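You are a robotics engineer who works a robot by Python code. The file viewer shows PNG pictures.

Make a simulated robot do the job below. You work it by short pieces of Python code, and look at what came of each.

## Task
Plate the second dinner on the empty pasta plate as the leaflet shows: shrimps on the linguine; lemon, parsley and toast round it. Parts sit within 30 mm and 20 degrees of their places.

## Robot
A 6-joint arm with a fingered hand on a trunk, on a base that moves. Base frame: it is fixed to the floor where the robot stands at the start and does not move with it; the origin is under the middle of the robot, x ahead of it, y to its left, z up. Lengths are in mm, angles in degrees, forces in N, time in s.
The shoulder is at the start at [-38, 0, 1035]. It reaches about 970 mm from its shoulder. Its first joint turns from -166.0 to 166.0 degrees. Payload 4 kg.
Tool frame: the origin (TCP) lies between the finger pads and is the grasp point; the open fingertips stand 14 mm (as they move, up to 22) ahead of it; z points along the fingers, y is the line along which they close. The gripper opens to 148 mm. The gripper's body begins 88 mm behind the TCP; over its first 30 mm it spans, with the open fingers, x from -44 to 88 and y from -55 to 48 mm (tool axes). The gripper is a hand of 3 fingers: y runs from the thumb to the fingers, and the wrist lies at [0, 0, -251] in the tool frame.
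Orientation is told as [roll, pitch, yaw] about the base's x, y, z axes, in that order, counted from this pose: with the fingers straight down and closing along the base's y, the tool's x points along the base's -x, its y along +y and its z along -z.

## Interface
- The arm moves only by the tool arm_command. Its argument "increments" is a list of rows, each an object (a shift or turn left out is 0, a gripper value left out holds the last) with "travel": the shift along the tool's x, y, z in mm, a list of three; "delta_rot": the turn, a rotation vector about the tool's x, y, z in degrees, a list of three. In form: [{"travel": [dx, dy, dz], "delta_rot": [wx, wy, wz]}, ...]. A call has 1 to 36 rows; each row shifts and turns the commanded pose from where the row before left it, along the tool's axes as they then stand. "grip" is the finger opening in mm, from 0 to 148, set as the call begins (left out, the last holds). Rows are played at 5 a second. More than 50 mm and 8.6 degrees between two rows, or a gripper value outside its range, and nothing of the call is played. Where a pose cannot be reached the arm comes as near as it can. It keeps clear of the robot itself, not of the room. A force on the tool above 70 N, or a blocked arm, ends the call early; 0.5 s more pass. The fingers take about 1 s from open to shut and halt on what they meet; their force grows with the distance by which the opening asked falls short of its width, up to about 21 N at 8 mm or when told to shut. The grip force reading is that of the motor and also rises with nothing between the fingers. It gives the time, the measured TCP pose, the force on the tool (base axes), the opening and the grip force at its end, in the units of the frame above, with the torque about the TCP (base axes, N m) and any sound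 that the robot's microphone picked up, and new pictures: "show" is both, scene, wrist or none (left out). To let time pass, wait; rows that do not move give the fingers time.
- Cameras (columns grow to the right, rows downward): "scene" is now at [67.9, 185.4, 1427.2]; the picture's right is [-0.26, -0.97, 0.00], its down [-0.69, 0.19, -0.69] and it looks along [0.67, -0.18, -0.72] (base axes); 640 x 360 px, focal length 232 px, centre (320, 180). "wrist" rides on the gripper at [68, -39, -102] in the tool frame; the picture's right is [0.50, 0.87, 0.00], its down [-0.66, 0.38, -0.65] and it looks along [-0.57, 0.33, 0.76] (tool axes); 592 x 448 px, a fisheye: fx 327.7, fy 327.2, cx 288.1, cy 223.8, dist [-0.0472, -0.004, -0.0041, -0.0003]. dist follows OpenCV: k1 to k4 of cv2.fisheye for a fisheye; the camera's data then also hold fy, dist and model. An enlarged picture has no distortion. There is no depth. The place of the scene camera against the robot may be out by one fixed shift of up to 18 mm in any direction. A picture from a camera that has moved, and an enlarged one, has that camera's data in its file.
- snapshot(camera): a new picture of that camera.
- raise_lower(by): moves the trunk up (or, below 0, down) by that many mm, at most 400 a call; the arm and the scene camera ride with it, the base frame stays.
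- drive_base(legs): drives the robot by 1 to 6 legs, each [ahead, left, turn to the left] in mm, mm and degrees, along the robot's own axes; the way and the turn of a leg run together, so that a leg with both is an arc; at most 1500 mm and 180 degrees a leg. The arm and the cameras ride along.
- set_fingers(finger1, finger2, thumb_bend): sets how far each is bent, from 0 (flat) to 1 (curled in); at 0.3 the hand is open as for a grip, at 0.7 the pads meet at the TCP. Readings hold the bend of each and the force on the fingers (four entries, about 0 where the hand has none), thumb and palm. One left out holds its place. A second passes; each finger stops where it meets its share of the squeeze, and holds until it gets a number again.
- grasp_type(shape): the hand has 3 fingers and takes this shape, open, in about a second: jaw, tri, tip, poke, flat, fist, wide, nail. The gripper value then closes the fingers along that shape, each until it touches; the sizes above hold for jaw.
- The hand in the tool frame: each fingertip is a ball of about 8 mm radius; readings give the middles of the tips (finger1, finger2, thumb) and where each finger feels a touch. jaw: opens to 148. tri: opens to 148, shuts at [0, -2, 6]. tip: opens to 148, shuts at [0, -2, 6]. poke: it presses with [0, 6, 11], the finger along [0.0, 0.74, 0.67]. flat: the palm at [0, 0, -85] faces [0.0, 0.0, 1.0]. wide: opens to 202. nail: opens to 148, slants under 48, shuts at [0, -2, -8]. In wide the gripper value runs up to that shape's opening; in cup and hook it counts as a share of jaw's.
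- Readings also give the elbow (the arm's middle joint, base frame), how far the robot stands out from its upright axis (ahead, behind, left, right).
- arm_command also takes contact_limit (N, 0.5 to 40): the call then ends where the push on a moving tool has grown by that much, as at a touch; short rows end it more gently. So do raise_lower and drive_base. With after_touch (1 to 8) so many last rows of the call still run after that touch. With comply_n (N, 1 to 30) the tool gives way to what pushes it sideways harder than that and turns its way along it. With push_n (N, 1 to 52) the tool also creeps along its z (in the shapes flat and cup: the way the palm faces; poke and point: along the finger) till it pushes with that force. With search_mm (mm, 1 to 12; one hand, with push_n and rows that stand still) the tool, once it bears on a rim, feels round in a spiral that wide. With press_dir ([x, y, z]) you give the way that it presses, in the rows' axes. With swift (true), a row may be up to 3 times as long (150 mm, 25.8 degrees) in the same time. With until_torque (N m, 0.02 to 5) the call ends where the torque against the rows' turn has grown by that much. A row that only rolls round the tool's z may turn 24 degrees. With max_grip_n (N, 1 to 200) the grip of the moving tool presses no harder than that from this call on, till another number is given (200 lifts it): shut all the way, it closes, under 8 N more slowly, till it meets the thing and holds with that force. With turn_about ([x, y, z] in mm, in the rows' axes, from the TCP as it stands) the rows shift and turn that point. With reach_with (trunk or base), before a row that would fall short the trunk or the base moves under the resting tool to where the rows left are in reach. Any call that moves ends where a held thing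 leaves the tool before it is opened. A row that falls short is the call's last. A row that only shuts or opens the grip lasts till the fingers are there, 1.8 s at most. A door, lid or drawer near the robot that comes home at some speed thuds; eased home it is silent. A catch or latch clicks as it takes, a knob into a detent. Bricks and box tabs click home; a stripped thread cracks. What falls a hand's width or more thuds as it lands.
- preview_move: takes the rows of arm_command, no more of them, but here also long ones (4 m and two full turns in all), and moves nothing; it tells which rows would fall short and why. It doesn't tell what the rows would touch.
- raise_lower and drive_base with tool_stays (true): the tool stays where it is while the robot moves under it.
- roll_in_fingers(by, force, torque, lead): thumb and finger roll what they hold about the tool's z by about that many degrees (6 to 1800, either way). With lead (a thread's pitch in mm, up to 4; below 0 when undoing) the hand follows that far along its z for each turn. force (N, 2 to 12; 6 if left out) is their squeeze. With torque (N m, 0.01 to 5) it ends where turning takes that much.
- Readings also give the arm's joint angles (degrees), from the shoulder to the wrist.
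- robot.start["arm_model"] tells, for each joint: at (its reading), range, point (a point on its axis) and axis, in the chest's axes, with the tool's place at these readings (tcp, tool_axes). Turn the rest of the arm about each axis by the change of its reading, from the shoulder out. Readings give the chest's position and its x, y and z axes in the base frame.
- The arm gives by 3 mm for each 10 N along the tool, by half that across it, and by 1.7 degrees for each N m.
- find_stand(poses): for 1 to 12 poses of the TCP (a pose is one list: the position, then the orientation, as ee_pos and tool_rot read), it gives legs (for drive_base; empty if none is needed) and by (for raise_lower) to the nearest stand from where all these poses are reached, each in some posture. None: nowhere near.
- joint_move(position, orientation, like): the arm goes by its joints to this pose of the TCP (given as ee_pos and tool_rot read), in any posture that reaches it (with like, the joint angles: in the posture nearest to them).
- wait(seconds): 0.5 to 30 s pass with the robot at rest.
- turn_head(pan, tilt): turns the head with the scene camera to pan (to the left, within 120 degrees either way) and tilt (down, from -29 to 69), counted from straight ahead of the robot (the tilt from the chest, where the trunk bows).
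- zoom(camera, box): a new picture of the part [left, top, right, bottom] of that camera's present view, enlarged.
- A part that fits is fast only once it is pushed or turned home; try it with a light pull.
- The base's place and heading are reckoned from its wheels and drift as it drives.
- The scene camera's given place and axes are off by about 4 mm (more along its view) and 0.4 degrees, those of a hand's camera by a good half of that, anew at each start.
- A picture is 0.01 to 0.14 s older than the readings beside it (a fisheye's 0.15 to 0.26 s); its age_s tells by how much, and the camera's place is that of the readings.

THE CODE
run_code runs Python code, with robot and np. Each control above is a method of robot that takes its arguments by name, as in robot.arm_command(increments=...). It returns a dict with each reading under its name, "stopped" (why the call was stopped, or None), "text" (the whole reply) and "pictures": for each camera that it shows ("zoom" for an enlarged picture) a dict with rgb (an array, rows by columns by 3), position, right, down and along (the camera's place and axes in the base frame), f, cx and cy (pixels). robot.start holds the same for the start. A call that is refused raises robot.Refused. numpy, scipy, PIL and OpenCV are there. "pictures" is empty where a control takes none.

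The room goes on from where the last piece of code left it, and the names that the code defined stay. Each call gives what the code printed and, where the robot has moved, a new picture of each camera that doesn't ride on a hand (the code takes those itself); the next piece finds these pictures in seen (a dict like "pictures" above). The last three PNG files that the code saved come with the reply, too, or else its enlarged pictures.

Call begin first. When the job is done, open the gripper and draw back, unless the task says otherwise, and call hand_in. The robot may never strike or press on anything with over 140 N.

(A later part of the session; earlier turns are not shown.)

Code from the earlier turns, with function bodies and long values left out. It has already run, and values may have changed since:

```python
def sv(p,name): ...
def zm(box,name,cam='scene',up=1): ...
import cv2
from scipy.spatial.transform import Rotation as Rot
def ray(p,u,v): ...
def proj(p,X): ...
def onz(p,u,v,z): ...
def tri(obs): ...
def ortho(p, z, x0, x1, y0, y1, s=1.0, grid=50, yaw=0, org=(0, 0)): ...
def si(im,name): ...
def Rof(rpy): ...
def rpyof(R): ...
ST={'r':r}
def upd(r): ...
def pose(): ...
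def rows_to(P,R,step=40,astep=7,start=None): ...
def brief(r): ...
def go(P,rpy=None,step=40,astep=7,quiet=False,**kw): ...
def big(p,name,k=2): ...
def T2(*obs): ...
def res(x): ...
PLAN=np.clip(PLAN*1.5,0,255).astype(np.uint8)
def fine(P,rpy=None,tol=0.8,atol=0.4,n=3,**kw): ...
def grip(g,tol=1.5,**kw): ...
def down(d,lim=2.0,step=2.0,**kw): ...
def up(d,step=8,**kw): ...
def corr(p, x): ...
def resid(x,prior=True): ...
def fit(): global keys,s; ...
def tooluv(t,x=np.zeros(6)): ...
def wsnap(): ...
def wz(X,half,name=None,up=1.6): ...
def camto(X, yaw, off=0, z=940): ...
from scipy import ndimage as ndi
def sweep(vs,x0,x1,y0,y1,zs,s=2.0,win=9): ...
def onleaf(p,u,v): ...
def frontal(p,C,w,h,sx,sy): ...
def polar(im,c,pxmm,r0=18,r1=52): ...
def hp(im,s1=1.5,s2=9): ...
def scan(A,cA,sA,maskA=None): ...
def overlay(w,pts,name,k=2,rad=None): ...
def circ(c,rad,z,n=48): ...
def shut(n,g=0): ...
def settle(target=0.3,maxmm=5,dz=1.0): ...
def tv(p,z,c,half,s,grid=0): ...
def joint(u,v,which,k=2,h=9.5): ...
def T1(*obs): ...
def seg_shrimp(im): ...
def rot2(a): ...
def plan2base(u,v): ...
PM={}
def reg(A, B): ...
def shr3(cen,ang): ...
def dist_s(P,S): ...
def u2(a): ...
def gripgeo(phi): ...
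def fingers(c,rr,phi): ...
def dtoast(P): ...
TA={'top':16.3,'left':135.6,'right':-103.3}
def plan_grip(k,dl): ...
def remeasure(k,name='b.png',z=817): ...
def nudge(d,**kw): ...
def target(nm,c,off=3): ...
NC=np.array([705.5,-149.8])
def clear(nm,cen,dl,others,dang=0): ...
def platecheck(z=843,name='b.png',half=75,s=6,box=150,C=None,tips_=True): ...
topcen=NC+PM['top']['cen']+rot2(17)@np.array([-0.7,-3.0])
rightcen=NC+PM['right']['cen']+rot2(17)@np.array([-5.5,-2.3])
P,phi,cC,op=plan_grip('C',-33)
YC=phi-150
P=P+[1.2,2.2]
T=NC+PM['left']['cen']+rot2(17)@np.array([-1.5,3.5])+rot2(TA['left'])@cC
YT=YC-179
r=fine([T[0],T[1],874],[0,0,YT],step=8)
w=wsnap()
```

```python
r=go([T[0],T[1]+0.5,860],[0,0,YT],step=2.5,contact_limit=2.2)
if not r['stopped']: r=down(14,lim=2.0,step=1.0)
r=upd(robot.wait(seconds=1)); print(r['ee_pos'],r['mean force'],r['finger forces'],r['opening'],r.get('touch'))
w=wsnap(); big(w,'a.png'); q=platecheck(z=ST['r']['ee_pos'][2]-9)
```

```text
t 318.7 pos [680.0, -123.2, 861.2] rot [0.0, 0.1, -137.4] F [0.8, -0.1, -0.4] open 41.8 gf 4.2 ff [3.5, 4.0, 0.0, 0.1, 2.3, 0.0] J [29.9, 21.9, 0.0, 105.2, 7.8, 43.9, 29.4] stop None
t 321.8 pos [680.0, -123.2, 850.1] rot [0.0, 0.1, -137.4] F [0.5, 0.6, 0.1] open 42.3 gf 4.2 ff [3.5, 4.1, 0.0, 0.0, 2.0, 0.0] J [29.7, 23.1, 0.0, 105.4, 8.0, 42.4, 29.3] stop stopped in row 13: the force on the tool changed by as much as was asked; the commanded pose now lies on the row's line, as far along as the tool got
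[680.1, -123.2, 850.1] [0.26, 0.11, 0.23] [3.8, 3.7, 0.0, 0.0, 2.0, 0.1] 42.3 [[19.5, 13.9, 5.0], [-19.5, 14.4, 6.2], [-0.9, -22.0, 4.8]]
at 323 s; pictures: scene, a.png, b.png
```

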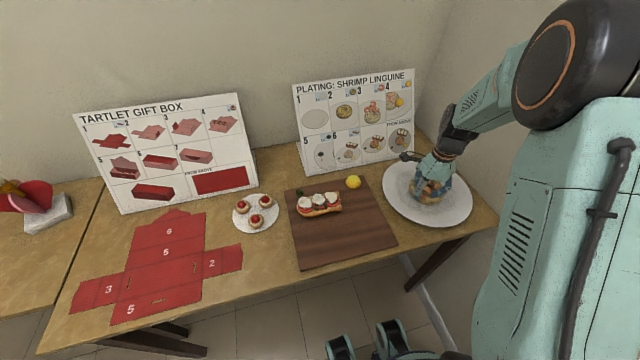

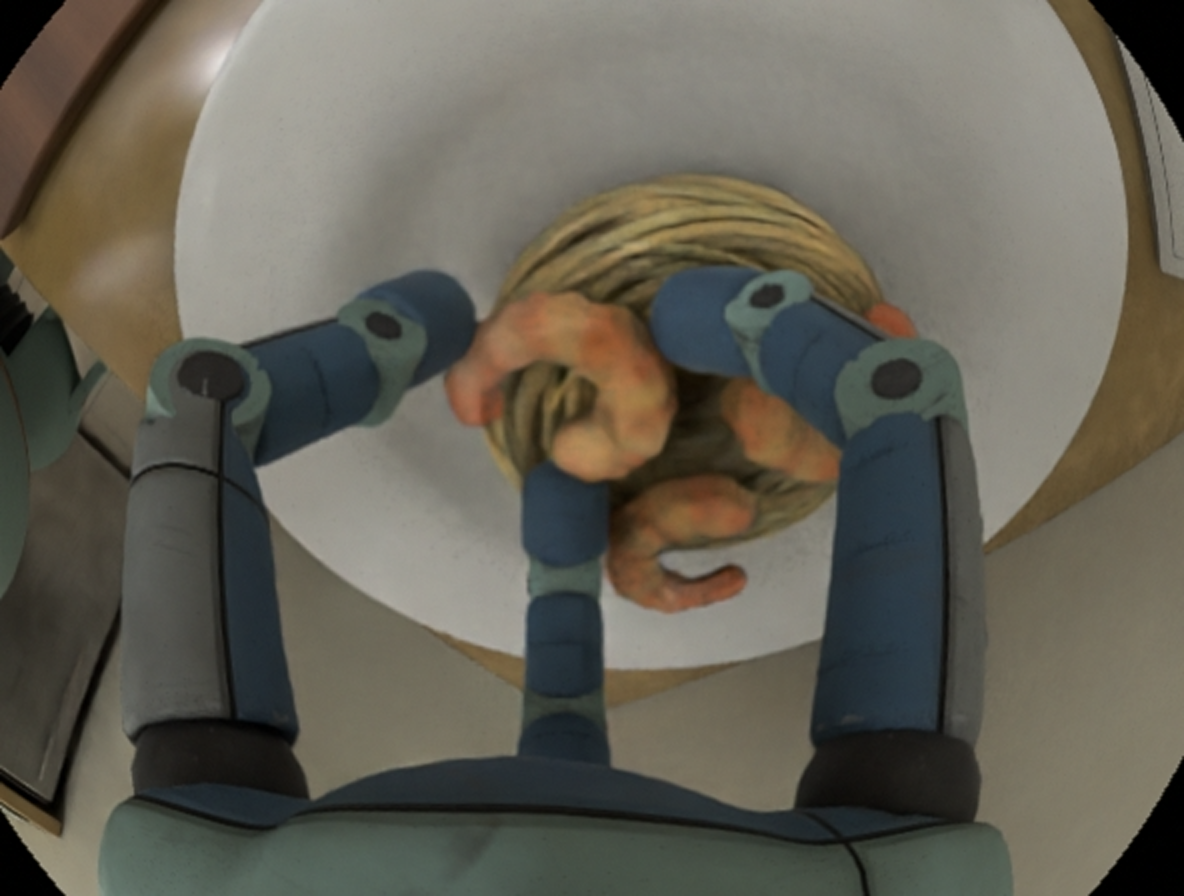

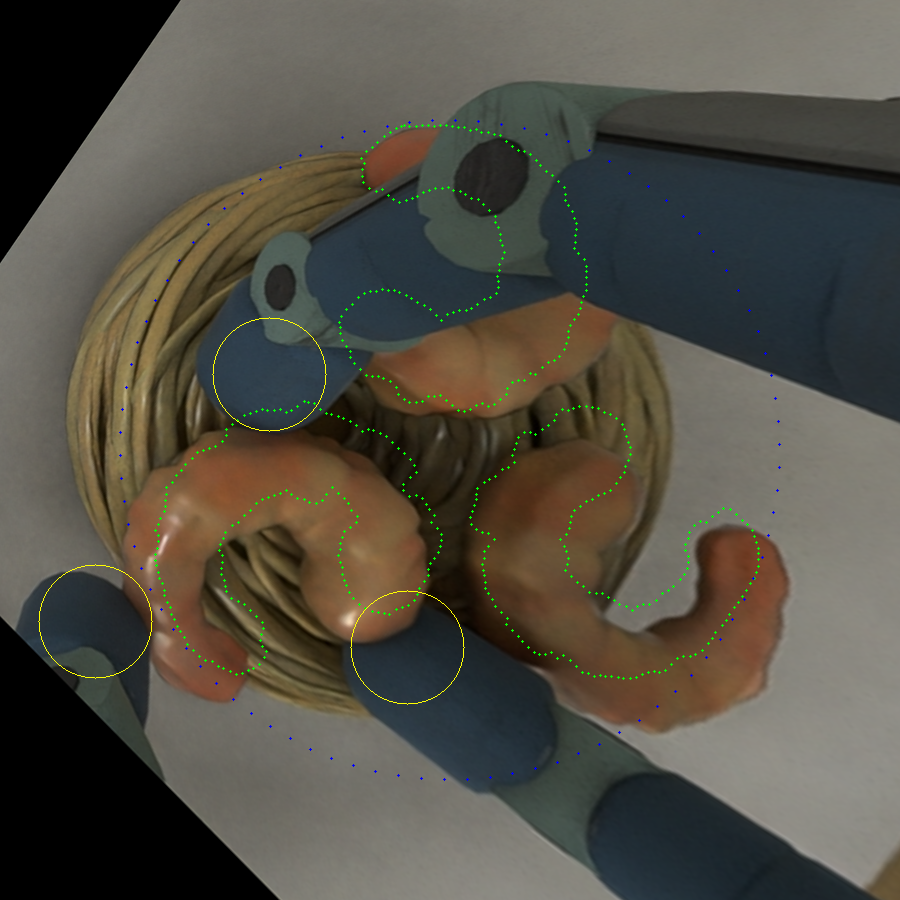

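```python
r=upd(robot.arm_command(increments=[{},{},{},{}],grip=50)); brief(r)
w=wsnap(); big(w,'a.png')
r=up(18,step=3); r=up(75,step=15)
r=go([700,-135,945],[0,0,-75],step=20)
r=go([720,-148,945],[0,0,-13],step=20); r=grip(110)
r=go(camto(NC,-13,35,945),[0,0,-13],step=20)
w=wsnap(); q=platecheck(z=841,box=130,tips_=False)
```

```text
t 324.7 pos [680.0, -123.1, 850.2] rot [0.0, 0.1, -137.4] F [0.3, -0.3, 1.1] open 49.8 gf 0.1 ff [0.0, 0.1, 0.0, 0.1, 0.1, 0.0] J [29.7, 23.1, 0.0, 105.4, 8.0, 42.4, 29.3] stop None
t 326.7 pos [679.1, -123.3, 868.8] rot [0.0, 0.1, -137.4] F [0.0, -0.5, -0.2] open 50.6 gf 0.1 ff [0.0, 0.0, 0.0, 0.1, 0.0, 0.0] J [30.1, 21.3, 0.0, 104.9, 7.8, 44.7, 29.2] stop None
t 328.1 pos [679.3, -124.3, 943.9] rot [0.1, 0.1, -137.4] F [1.3, 0.0, -0.2] open 50.6 gf 0.1 ff [0.1, 0.0, 0.0, 0.0, 0.0, 0.1] J [31.0, 14.9, 0.0, 100.8, 6.8, 55.2, 30.0] stop None
t 330.4 pos [698.6, -135.2, 943.6] rot [-0.1, 0.3, -74.9] F [0.0, -0.6, 0.0] open 50.6 gf 0.1 ff [0.2, 0.0, 0.0, 0.0, 0.0, 0.0] J [31.6, 18.1, 0.0, 95.8, 6.8, 57.5, -32.8] stop None
t 332.7 pos [721.4, -147.9, 943.9] rot [0.0, 0.0, -13.5] F [0.0, 0.0, -0.7] open 50.6 gf 0.1 ff [0.0, 0.0, 0.1, 0.0, 0.0, 0.0] J [32.4, 21.5, 0.0, 90.1, 6.6, 59.7, -94.7] stop None
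t 333.8 pos [721.2, -147.5, 944.4] rot [0.0, -0.1, -13.6] F [0.0, 0.9, -0.7] open 108.8 gf 0.2 ff [0.1, 0.0, 0.0, 0.0, 0.0, 0.0] J [32.3, 21.4, 0.0, 90.2, 6.6, 59.6, -94.6] stop None
[[53.9, 30.9, 6.5], [-55.1, 30.6, 5.7], [0.7, -64.0, 5.2]] None
t 334.7 pos [748.8, -136.8, 945.7] rot [0.0, 0.1, -12.6] F [-0.4, 0.2, 0.6] open 108.8 gf 0.1 ff [0.0, 0.0, 0.1, 0.1, 0.0, 0.0] J [30.5, 24.7, 0.0, 84.1, 6.0, 62.3, -93.3] stop None
at 335 s; pictures: scene, a.png, b.png
```

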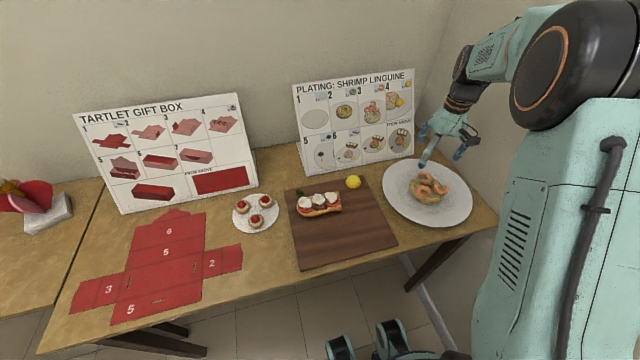

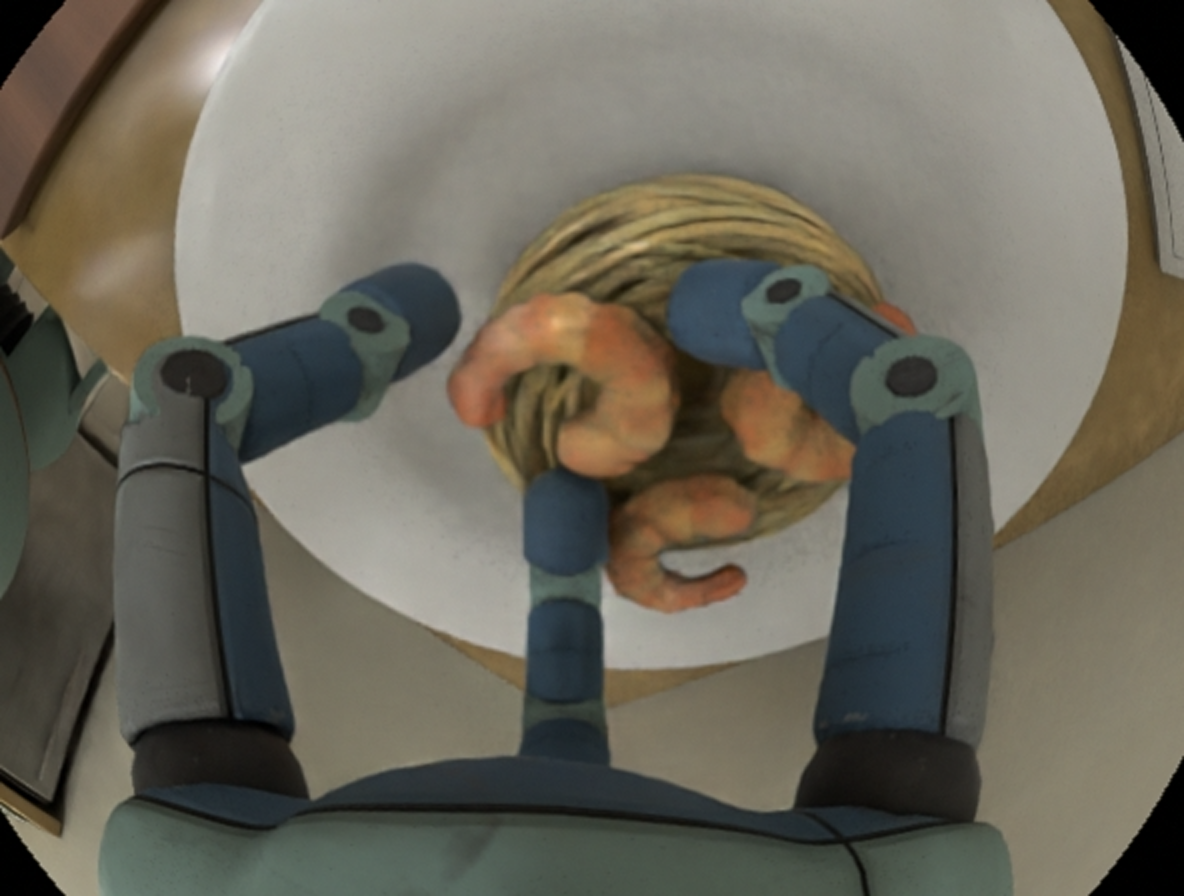

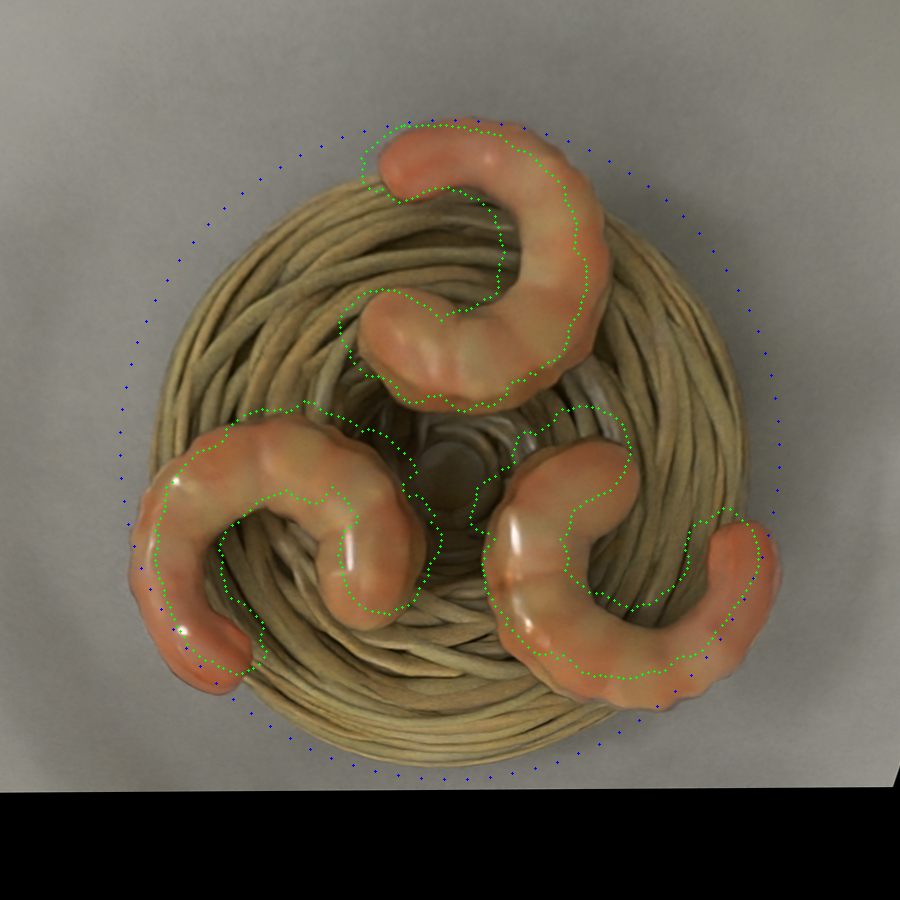

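```python
PC=np.array([707.5,-149.5])
r=go([PC[0]-60,PC[1]+60,930],[0,0,-13],step=25)
r=grip(20); r=upd(robot.arm_command(increments=[{}],grip=12)); brief(r)
prof=[]
for rad in (128,110,95):
    X=PC+(rad-14)*u2(137) if rad>100 else PC+(rad-8)*u2(137)
    r=go([X[0],X[1],880 if rad==128 else 850],[0,0,-13],step=15,quiet=True)
    r=go([X[0],X[1],848 if rad==128 else 840],[0,0,-13],step=5,quiet=True,contact_limit=2.2)
    if not r['stopped']: r=down(24,lim=2.0,step=1.2)
    p,R=pose(); tp=[p+R@np.array(t) for t in r['fingertips']]
    print(rad,[(round(float(np.linalg.norm(t[:2]-PC)),1),round(float(t[2]-9.7),1)) for t in tp],r.get('touch'))
    r=up(14,step=5)
r=up(70,step=20)
```

```text
t 336.6 pos [648.3, -87.0, 930.1] rot [0.0, -0.2, -13.1] F [-0.7, -0.2, 0.5] open 108.8 gf 0.0 ff [0.0, 0.1, 0.0, 0.0, 0.0, 0.0] J [27.0, 10.7, 0.0, 109.7, 6.3, 50.1, -90.5] stop None
t 339.2 pos [648.3, -87.0, 930.2] rot [0.1, 0.0, -13.1] F [-0.9, 0.0, -0.8] open 20.3 gf 0.1 ff [0.0, 0.0, 0.0, 0.0, 0.0, 0.0] J [27.1, 10.8, 0.0, 109.6, 6.3, 50.2, -90.6] stop None
[[15.2, 9.2, 6.1], [-14.9, 8.9, 5.5], [0.0, -18.1, 6.5]] None
t 340.7 pos [648.3, -87.0, 930.2] rot [0.1, 0.0, -13.1] F [-0.8, -0.7, 0.7] open 12.5 gf 0.0 ff [0.1, 0.1, 0.1, 0.0, 0.0, 0.1] J [27.1, 10.8, 0.0, 109.6, 6.3, 50.2, -90.6] stop None
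t 346.8 pos [624.0, -70.5, 835.4] rot [0.2, 0.0, -13.1] F [0.1, -0.2, 1.4] open 11.5 gf 0.1 ff [1.1, 0.0, 0.0, 0.0, 0.0, 0.0] J [24.2, 17.5, 0.0, 118.8, 7.8, 34.3, -90.1] stop stopped in row 13: the force on the tool changed by as much as was asked; the commanded pose now lies on the row's line, as far along as the tool got
128 [(127.3, 819.7), (108.4, 819.3), (108.3, 818.6)] [[8.0, 7.5, 14.8], None, None]
t 347.9 pos [623.9, -71.3, 849.5] rot [0.1, 0.0, -13.1] F [-0.6, -0.1, 0.6] open 11.5 gf 0.1 ff [0.0, 0.0, 0.0, 0.1, 0.0, 0.1] J [24.3, 15.7, 0.0, 118.5, 7.4, 36.3, -89.8] stop None
t 351.8 pos [637.8, -84.3, 832.3] rot [-0.5, -0.2, -13.0] F [-0.3, -0.9, 0.3] open 11.5 gf 0.2 ff [0.3, 0.1, 0.0, 0.0, 0.0, 0.0] J [25.4, 19.4, 0.0, 116.0, 7.1, 35.1, -90.7] stop stopped in row 9: the force on the tool changed by as much as was asked; the commanded pose now lies on the row's line, as far along as the tool got
110 [(108.8, 816.6), (88.9, 816.2), (88.9, 815.6)] [[8.5, 9.7, 14.9], None, None]
t 352.6 pos [638.6, -84.7, 846.8] rot [-0.5, -0.2, -13.0] F [-0.1, 0.2, 0.8] open 11.9 gf 0.0 ff [0.1, 0.0, 0.0, 0.0, 0.0, 0.0] J [25.5, 17.8, 0.0, 115.6, 6.8, 37.1, -90.5] stop None
t 356.9 pos [646.0, -90.0, 830.3] rot [0.0, 0.0, -13.1] F [0.8, -0.2, 0.8] open 11.9 gf 0.1 ff [1.2, 0.1, 0.1, 0.0, 0.0, 0.1] J [26.1, 20.6, 0.0, 114.3, 8.0, 35.9, -92.1] stop stopped in row 12: the force on the tool changed by as much as was asked; the commanded pose now lies on the row's line, as far along as the tool got
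95 [(99.0, 814.7), (79.4, 814.2), (79.0, 813.5)] [[8.9, 9.3, 15.6], None, None]
t 358.0 pos [645.7, -88.8, 845.4] rot [-0.1, -0.1, -13.1] F [0.0, -0.2, -0.4] open 11.3 gf 0.1 ff [0.0, 0.0, 0.0, 0.0, 0.1, 0.0] J [26.2, 19.0, 0.0, 113.9, 7.7, 37.8, -91.7] stop None
t 359.2 pos [646.8, -88.1, 914.8] rot [-0.1, 0.2, -13.1] F [-0.1, 0.1, 0.2] open 11.3 gf 0.1 ff [0.0, 0.1, 0.0, 0.0, 0.1, 0.1] J [26.9, 12.0, 0.0, 110.5, 6.3, 48.4, -90.6] stop None
at 359 s; pictures: scene
```

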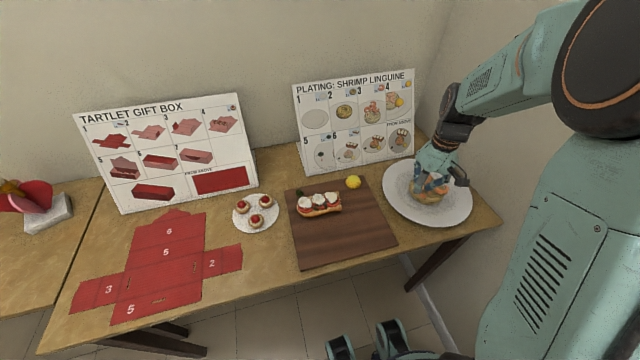

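```python
r=go([700,20,925],[0,0,-28],step=25); r=grip(68)
r=fine([736,82,885],[0,0,-28],step=15)
w=wsnap(); overlay(w,[circ((736,82),26,812)],'a.png')
```

```text
t 360.8 pos [697.8, 20.6, 926.7] rot [-0.1, -0.1, -28.0] F [0.2, -0.2, -0.3] open 11.3 gf 0.0 ff [0.0, 0.1, 0.1, 0.1, 0.1, 0.1] J [12.7, 16.7, 0.0, 99.4, 2.7, 53.6, -59.0] stop None
t 361.7 pos [697.8, 20.6, 926.4] rot [0.0, -0.1, -27.9] F [0.2, 0.2, -0.7] open 67.2 gf 0.0 ff [0.0, 0.0, 0.0, 0.0, 0.0, 0.1] J [12.7, 16.7, 0.0, 99.4, 2.7, 53.6, -59.1] stop None
[[36.3, 21.2, 5.6], [-36.3, 21.2, 6.5], [-0.3, -42.2, 6.5]] None
t 364.9 pos [736.6, 81.7, 885.0] rot [0.1, 0.1, -28.3] F [-0.4, -0.1, -0.1] open 67.3 gf 0.2 ff [0.0, 0.0, 0.0, 0.0, 0.0, 0.0] J [6.3, 25.7, 0.0, 90.8, 1.6, 53.0, -51.9] stop None
at 365 s; pictures: scene, a.png
```

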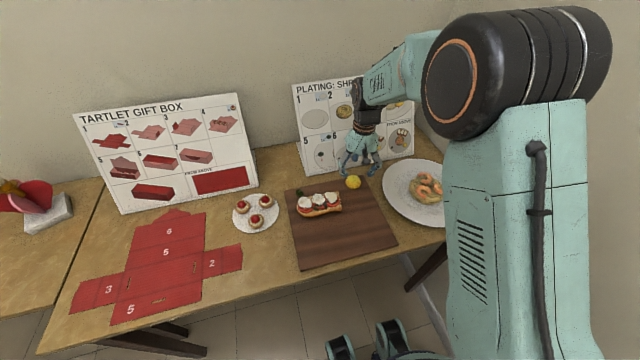

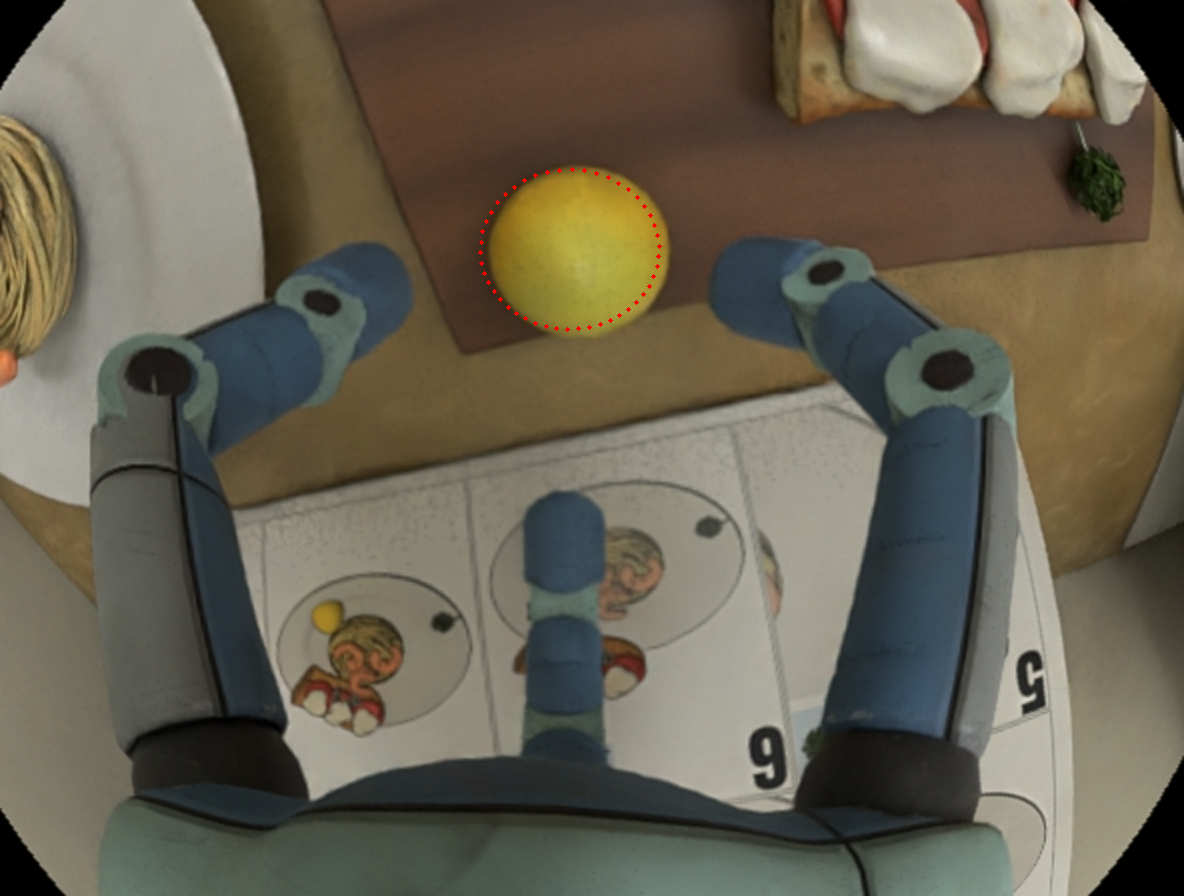

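```python
r=go([735.5,85.5,845],[0,0,-28],step=6,contact_limit=2.5)
if not r['stopped']:
    r=down(22,lim=2.5,step=1.5); print(r['fingertips'],r.get('touch'))
r=nudge([0,0,0.7])
w=wsnap(); big(w,'b.png',1.5)
if ST['r']['ee_pos'][2]<830:
    r=shut(5)
    w=wsnap(); big(w,'a.png',1.5); brief(ST['r'])
```

```text
t 367.4 pos [735.5, 86.9, 845.9] rot [0.1, 0.2, -27.7] F [0.1, 0.6, -0.8] open 67.3 gf 0.0 ff [0.0, 0.1, 0.0, 0.0, 0.1, 0.0] J [5.7, 29.1, 0.0, 92.3, 1.6, 48.1, -51.9] stop None
t 370.8 pos [735.1, 85.7, 828.2] rot [0.1, 0.2, -27.7] F [0.0, -0.7, 0.3] open 67.6 gf 0.1 ff [0.6, 0.1, 0.0, 0.0, 0.1, 0.1] J [5.7, 30.8, 0.0, 92.8, 1.7, 46.0, -52.0] stop stopped in row 14: the force on the tool changed by as much as was asked; the commanded pose now lies on the row's line, as far along as the tool got
[[36.3, 20.8, 5.6], [-36.3, 21.2, 6.5], [-0.3, -42.2, 6.5]] [[37.3, 20.0, 15.0], None, None]
t 371.4 pos [736.2, 86.2, 829.3] rot [0.1, 0.2, -27.7] F [0.7, 0.7, -0.6] open 67.6 gf 0.1 ff [0.1, 0.1, 0.0, 0.1, 0.1, 0.1] J [5.7, 30.7, 0.0, 92.8, 1.7, 46.0, -51.9] stop None
   373.4 44.5 4.7 [3.7, 3.9, 0.0, 0.0, 4.0, 0.0] [-0.9, 0.8, 0.3] None
[[26.6, 14.6, 6.7], [-26.4, 16.6, 5.9], [0.1, -29.6, 5.5]] [[21.0, 13.1, 8.0], [-23.3, 11.6, 7.8], [-1.0, -22.3, 7.8]]
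t 373.9 pos [736.2, 86.2, 829.3] rot [0.1, 0.1, -27.7] F [-0.8, -0.4, 0.2] open 44.5 gf 4.8 ff [3.7, 3.9, 0.0, 0.0, 4.0, 0.1] J [5.7, 30.7, 0.0, 92.8, 1.7, 46.0, -52.0] stop None
at 374 s; pictures: scene, b.png, a.png
```

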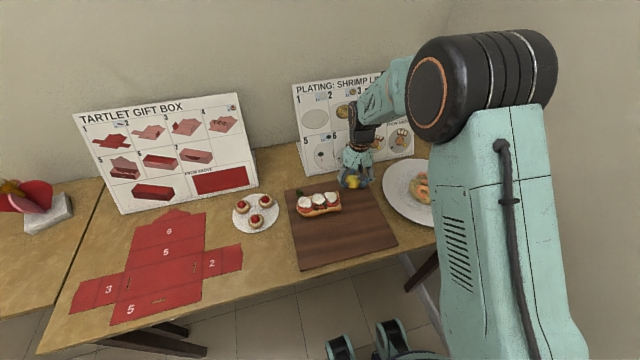

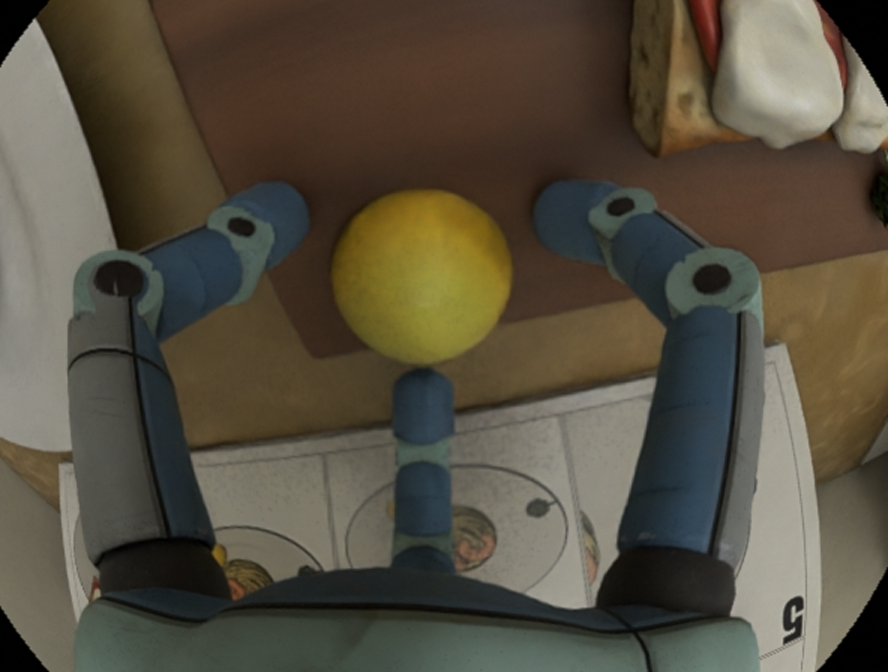

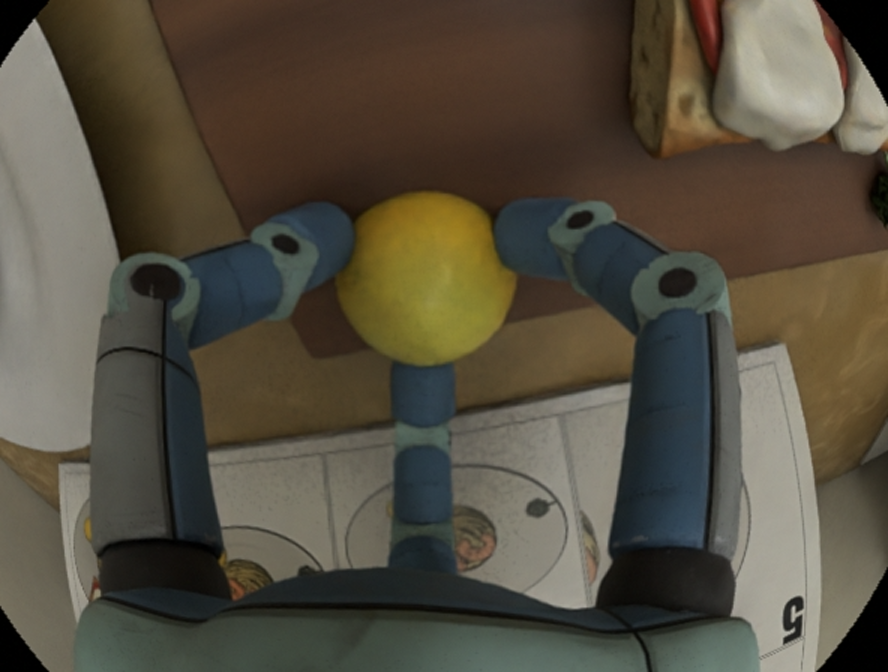

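```python
r=up(5,step=1.25)
for i in range(2):
    r=upd(robot.wait(seconds=2)); print(r['mean force'],r['finger forces'],r['opening'],r.get('touch'))
w=wsnap(); big(w,'a.png',1.5)
```

```text
t 375.0 pos [735.6, 85.2, 832.2] rot [0.1, 0.1, -27.7] F [0.5, -0.9, -0.2] open 44.5 gf 5.0 ff [3.7, 3.9, 0.0, 0.0, 3.9, 0.0] J [5.7, 30.3, 0.0, 92.7, 1.7, 46.5, -51.9] stop None
[-0.1, -0.04, -0.4] [3.5, 4.0, 0.0, 0.1, 4.3, 0.0] 44.6 [[21.7, 13.6, 7.8], [-22.3, 11.8, 8.2], [-1.4, -23.2, 7.7]]
[0.04, -0.13, -0.63] [3.5, 4.0, 0.0, 0.0, 4.2, 0.1] 44.6 [[21.2, 13.0, 8.6], [-23.0, 10.7, 7.7], [-0.7, -23.1, 7.2]]
at 380 s; pictures: scene, a.png
```

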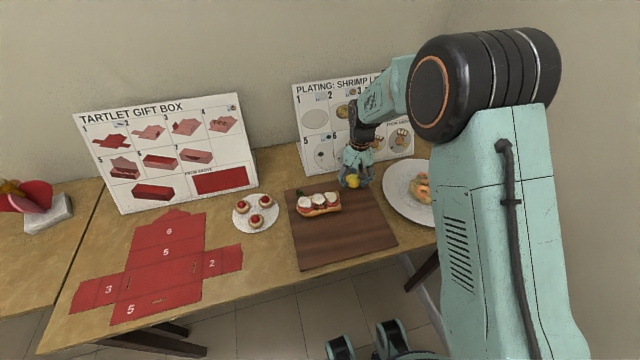

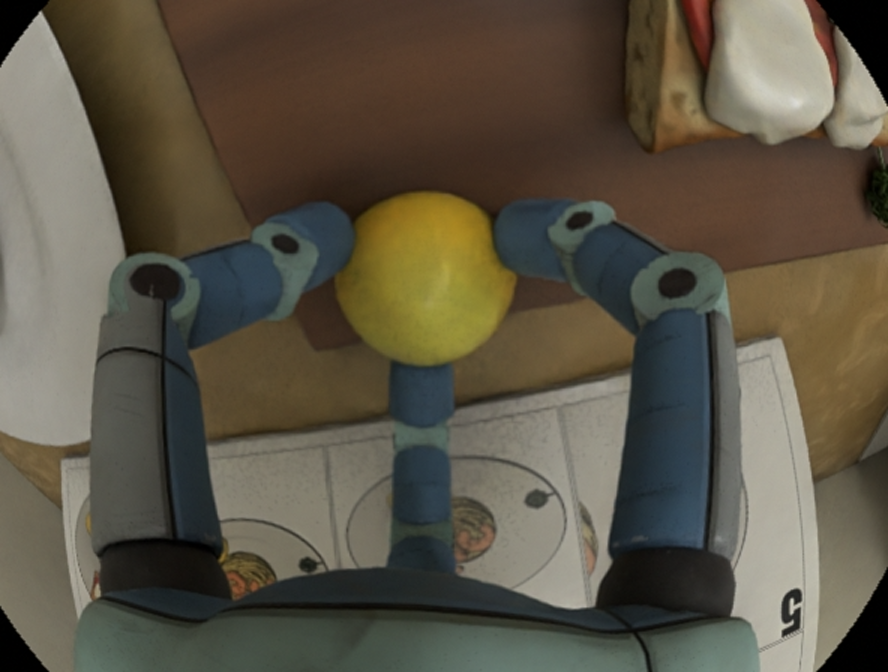

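```python
def tilted(yaw,outdir,deg):
    u=np.r_[u2(outdir),0]; Rt=Rot.from_rotvec(-np.radians(deg)*np.cross([0,0,1],u)).as_matrix()
    return Rt@Rof([0,0,yaw]), Rt@np.array([0,0,1.])
def rimz(rad): return 814.7+(rad-99)*0.177
RL,nL=tilted(-28,-118,10)
BL=np.r_[PC+92*u2(-118),rimz(92)]; TL=BL+17.7*nL; print(TL)
r=up(55,step=8)
r=go([630,-80,890],[0,0,-28],step=15)
print(robot.preview_move(increments=rows_to(TL+[0,0,55],RL)+rows_to(TL,RL,start=(TL+[0,0,55],RL)))['text'])
r=go(TL+[0,0,55],RL,step=12)
r=fine(TL+[0,0,30],RL,step=6)
w=wsnap(); overlay(w,[circ(PC,140,821,90),circ(BL[:2],26,BL[2])],'a.png')
```

```text
[ 665.8 -228.   830.9]
t 381.4 pos [735.9, 85.5, 887.3] rot [0.1, 0.1, -27.7] F [0.5, 0.4, -0.8] open 44.1 gf 5.5 ff [3.5, 4.0, 0.1, 0.0, 4.3, 0.1] J [5.8, 25.4, 0.0, 90.8, 1.5, 53.3, -51.8] stop None
t 384.7 pos [630.0, -79.6, 890.4] rot [-0.3, -0.2, -27.8] F [-0.1, 0.4, -0.2] open 43.7 gf 4.9 ff [3.4, 3.4, 0.1, 0.0, 4.0, 0.0] J [25.7, 12.0, 0.0, 115.6, 6.4, 42.9, -75.2] stop None
every row is in reach
fingertips at the last pose, as now bent (base frame): [[648.0, -204.0, 823.0], [695.0, -229.0, 823.0], [650.0, -254.0, 831.0]]
t 387.7 pos [665.5, -229.2, 887.3] rot [-10.1, 0.0, -28.1] F [-0.5, 0.6, -0.2] open 43.7 gf 5.3 ff [3.1, 4.2, 0.0, 0.1, 4.1, 0.0] J [37.5, 23.6, 0.0, 99.1, -4.6, 50.4, -78.9] stop None
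t 390.2 pos [665.9, -227.9, 861.0] rot [-10.2, 0.1, -28.0] F [-0.8, 0.3, -1.2] open 43.7 gf 5.4 ff [3.0, 4.1, 0.0, 0.0, 4.1, 0.1] J [36.9, 25.9, 0.0, 99.8, -5.0, 47.4, -77.9] stop None
at 391 s; pictures: scene, a.png
```

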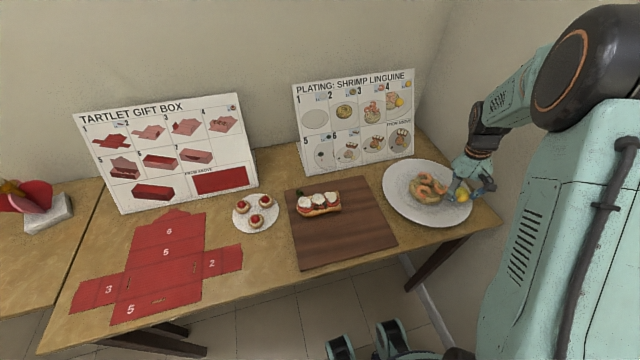

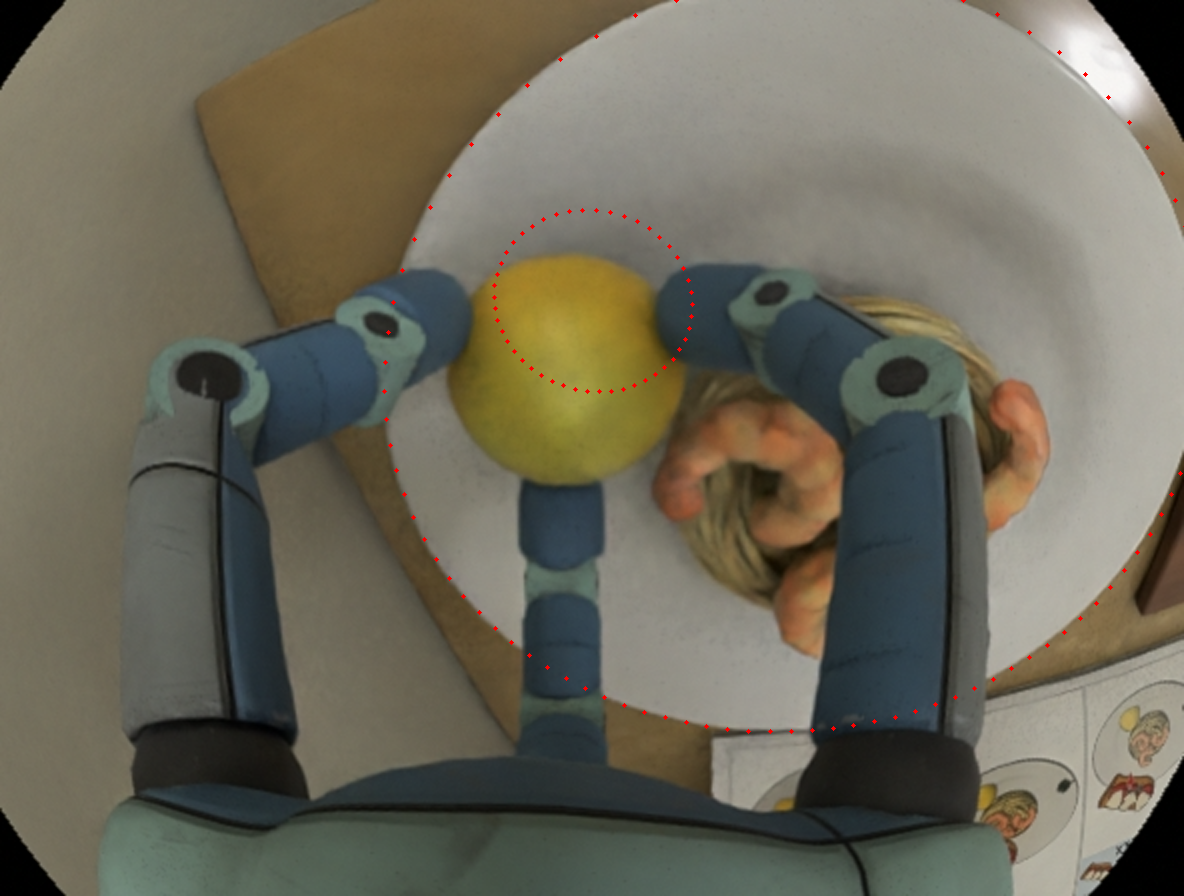

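```python
def hand_pts(P,R,rr):
    out=[]
    for a in (30,150,270):
        d=u2(a); L=[(rr,6),(rr+14,-10),(rr+26.5,-41),(40,-100)]
        for (r0,z0),(r1,z1) in zip(L[:-1],L[1:]):
            for t in np.linspace(0,1,8): out.append(P+R@np.r_[(r0+(r1-r0)*t)*d,z0+(z1-z0)*t])
    return np.array(out)
leftcen=NC+PM['left']['cen']+rot2(17)@np.array([-2.3,3.0])
SALL=np.vstack([shr3(topcen,TA['top']),shr3(rightcen,TA['right']),shr3(leftcen,TA['left'])])+[0,0,834.5,0]
def nestd(P):
    rr=np.hypot(P[:,0]-NC[0],P[:,1]-NC[1]); return np.hypot(np.maximum(rr-45,0),np.maximum(P[:,2]-825,0))-10
for rr in (30,35):
    H=hand_pts(TL,RL,rr); print(rr,(dist_s(H,SALL)[0]-10.5).reshape(3,-1).min(1),(nestd(H)-10.5).reshape(3,-1).min(1))
```

```text
30 [17.2  9.  48.4] [10.3 11.7 53. ]
35 [19.3 11.  53.2] [10.  11.5 58. ]
at 391 s; pictures: none, as the robot has not moved
```

```python
r=go(TL+[0,0,8],RL,step=3,contact_limit=2.2)
if not r['stopped']: r=down(15,lim=2.0,step=1.0)
r=upd(robot.wait(seconds=1)); print(r['ee_pos'],r['mean force'],r['torque'],r['finger forces'],r['opening'],r.get('touch'))
w=wsnap(); overlay(w,[circ(PC,140,821,90)],'a.png')
```

```text
t 392.7 pos [666.4, -227.4, 839.6] rot [-9.9, -0.5, -27.7] F [-0.2, -1.1, -0.4] open 43.7 gf 4.8 ff [3.0, 4.1, 0.1, 0.0, 4.2, 0.1] J [36.6, 27.8, 0.0, 100.9, -5.1, 44.0, -77.8] stop None
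t 395.4 pos [667.7, -227.6, 833.0] rot [-9.9, -0.5, -27.7] F [0.1, -0.7, 0.2] open 43.8 gf 5.1 ff [3.5, 4.3, 0.0, 0.0, 4.5, 0.1] J [36.6, 28.6, 0.0, 101.0, -5.2, 43.1, -77.6] stop stopped in row 11: the force on the tool changed by as much as was asked; the commanded pose now lies on the row's line, as far along as the tool got
[667.7, -227.5, 833.0] [0.2, -0.02, 0.2] [0.03, 0.0, 0.02] [3.1, 3.8, 0.1, 0.0, 4.3, 0.0] 44.2 [[20.2, 11.2, 8.4], [-22.7, 12.4, 7.3], [-1.0, -23.3, 8.1]]
at 397 s; pictures: scene, a.png
```

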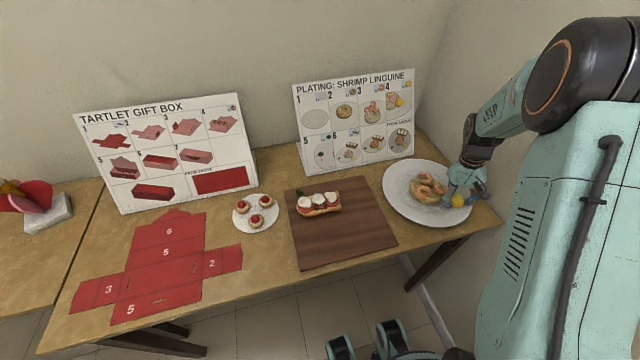

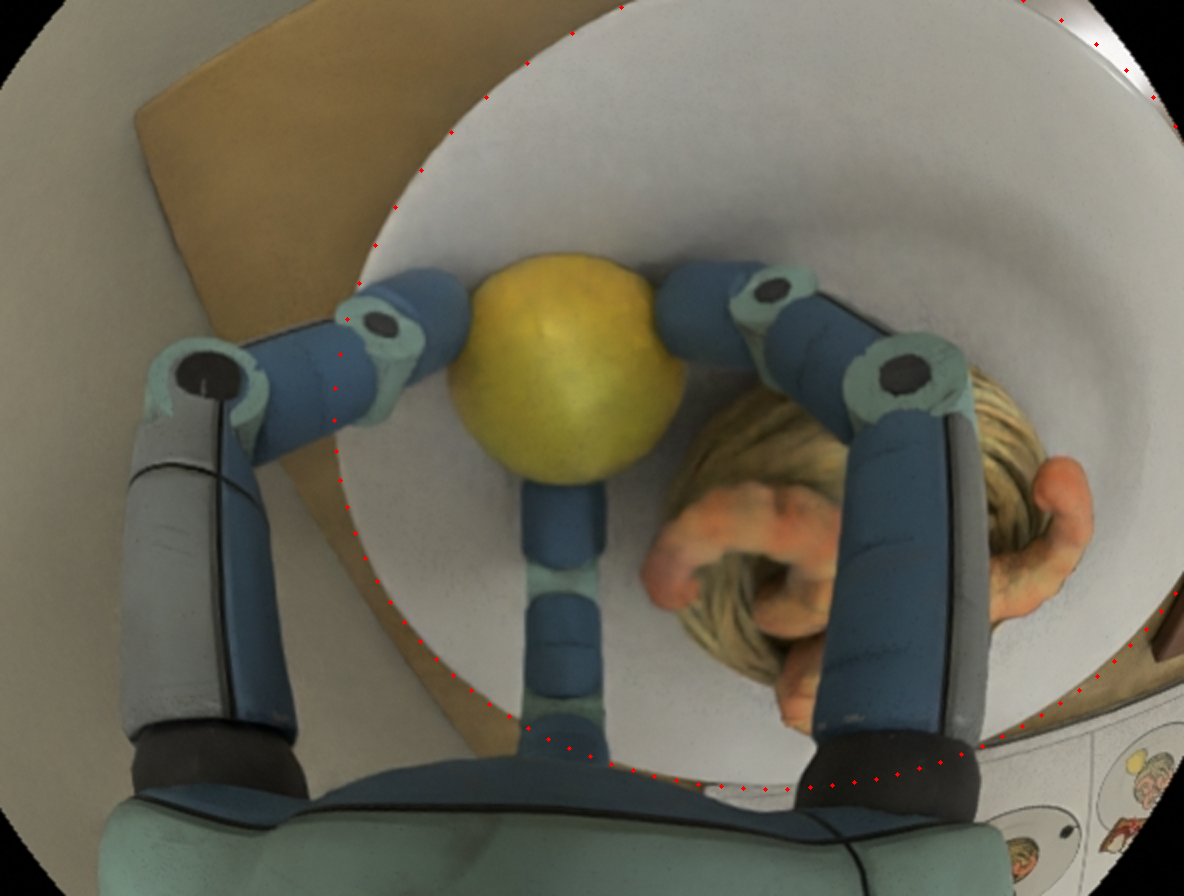

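```python
r=upd(robot.arm_command(increments=[{},{},{},{}],grip=58)); brief(r)
r=upd(robot.wait(seconds=1.5))
w=wsnap(); big(w,'a.png',1.5)
r=up(35,step=5); r=up(65,step=15)
r=go([690,-160,960],[0,0,-13],step=20); r=grip(140)
r=go(camto(PC,-13,75,1020),[0,0,-13],step=20)
def fullcheck(z=820,name='b.png'):
    w=wsnap()
    im=tv(w,z,PC,160,3)
    g=cv2.cvtColor(PLAN,cv2.COLOR_RGB2GRAY); e=(g<75)&(np.hypot(*(np.mgrid[0:960,0:960]-480))>158)&(np.hypot(*(np.mgrid[0:960,0:960]-480))<440)
    e&=~ndi.binary_erosion(e,iterations=1)
    o=im.copy(); o[e]=(0,255,0)
    si(cv2.addWeighted(o,.6,im,.4,0),name); return w
w=fullcheck()
```

```text
t 398.4 pos [667.6, -227.5, 832.9] rot [-9.9, -0.5, -27.7] F [0.3, -0.4, 0.5] open 58.6 gf 0.1 ff [0.1, 0.1, 0.0, 0.1, 0.0, 0.0] J [36.6, 28.6, 0.0, 101.0, -5.2, 43.1, -77.6] stop None
t 402.1 pos [666.7, -226.2, 865.5] rot [-9.9, -0.5, -27.8] F [0.2, 0.0, 0.6] open 58.6 gf 0.0 ff [0.0, 0.1, 0.0, 0.1, 0.0, 0.0] J [37.0, 25.1, 0.0, 100.3, -4.8, 47.3, -78.5] stop None
t 403.6 pos [665.8, -226.6, 931.1] rot [-9.9, -0.5, -27.8] F [-0.6, 0.8, -0.9] open 58.6 gf 0.1 ff [0.0, 0.0, 0.1, 0.0, 0.1, 0.1] J [37.8, 19.7, 0.0, 97.0, -4.1, 55.8, -80.3] stop None
t 404.9 pos [691.0, -161.5, 961.0] rot [0.2, 0.3, -13.0] F [-1.0, -0.3, 0.0] open 58.6 gf 0.0 ff [0.0, 0.0, 0.0, 0.0, 0.1, 0.1] J [35.1, 17.1, 0.0, 94.8, 7.2, 59.9, -98.3] stop None
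t 406.0 pos [690.9, -161.6, 960.9] rot [0.2, 0.3, -13.0] F [-0.3, 0.4, 0.1] open 139.9 gf 0.1 ff [0.0, 0.0, 0.1, 0.1, 0.0, 0.1] J [35.2, 17.1, 0.0, 94.8, 7.3, 59.9, -98.3] stop None
[[67.7, 39.1, 6.3], [-68.0, 39.3, 5.9], [-0.1, -78.2, 6.0]] None
t 407.5 pos [711.7, -148.6, 1020.2] rot [-0.1, -0.1, -13.0] F [0.0, -0.8, 0.3] open 140.2 gf 0.1 ff [0.1, 0.1, 0.0, 0.0, 0.0, 0.1] J [33.6, 16.1, 0.0, 85.8, 6.2, 69.3, -95.2] stop None
at 408 s; pictures: scene, a.png, b.png
```

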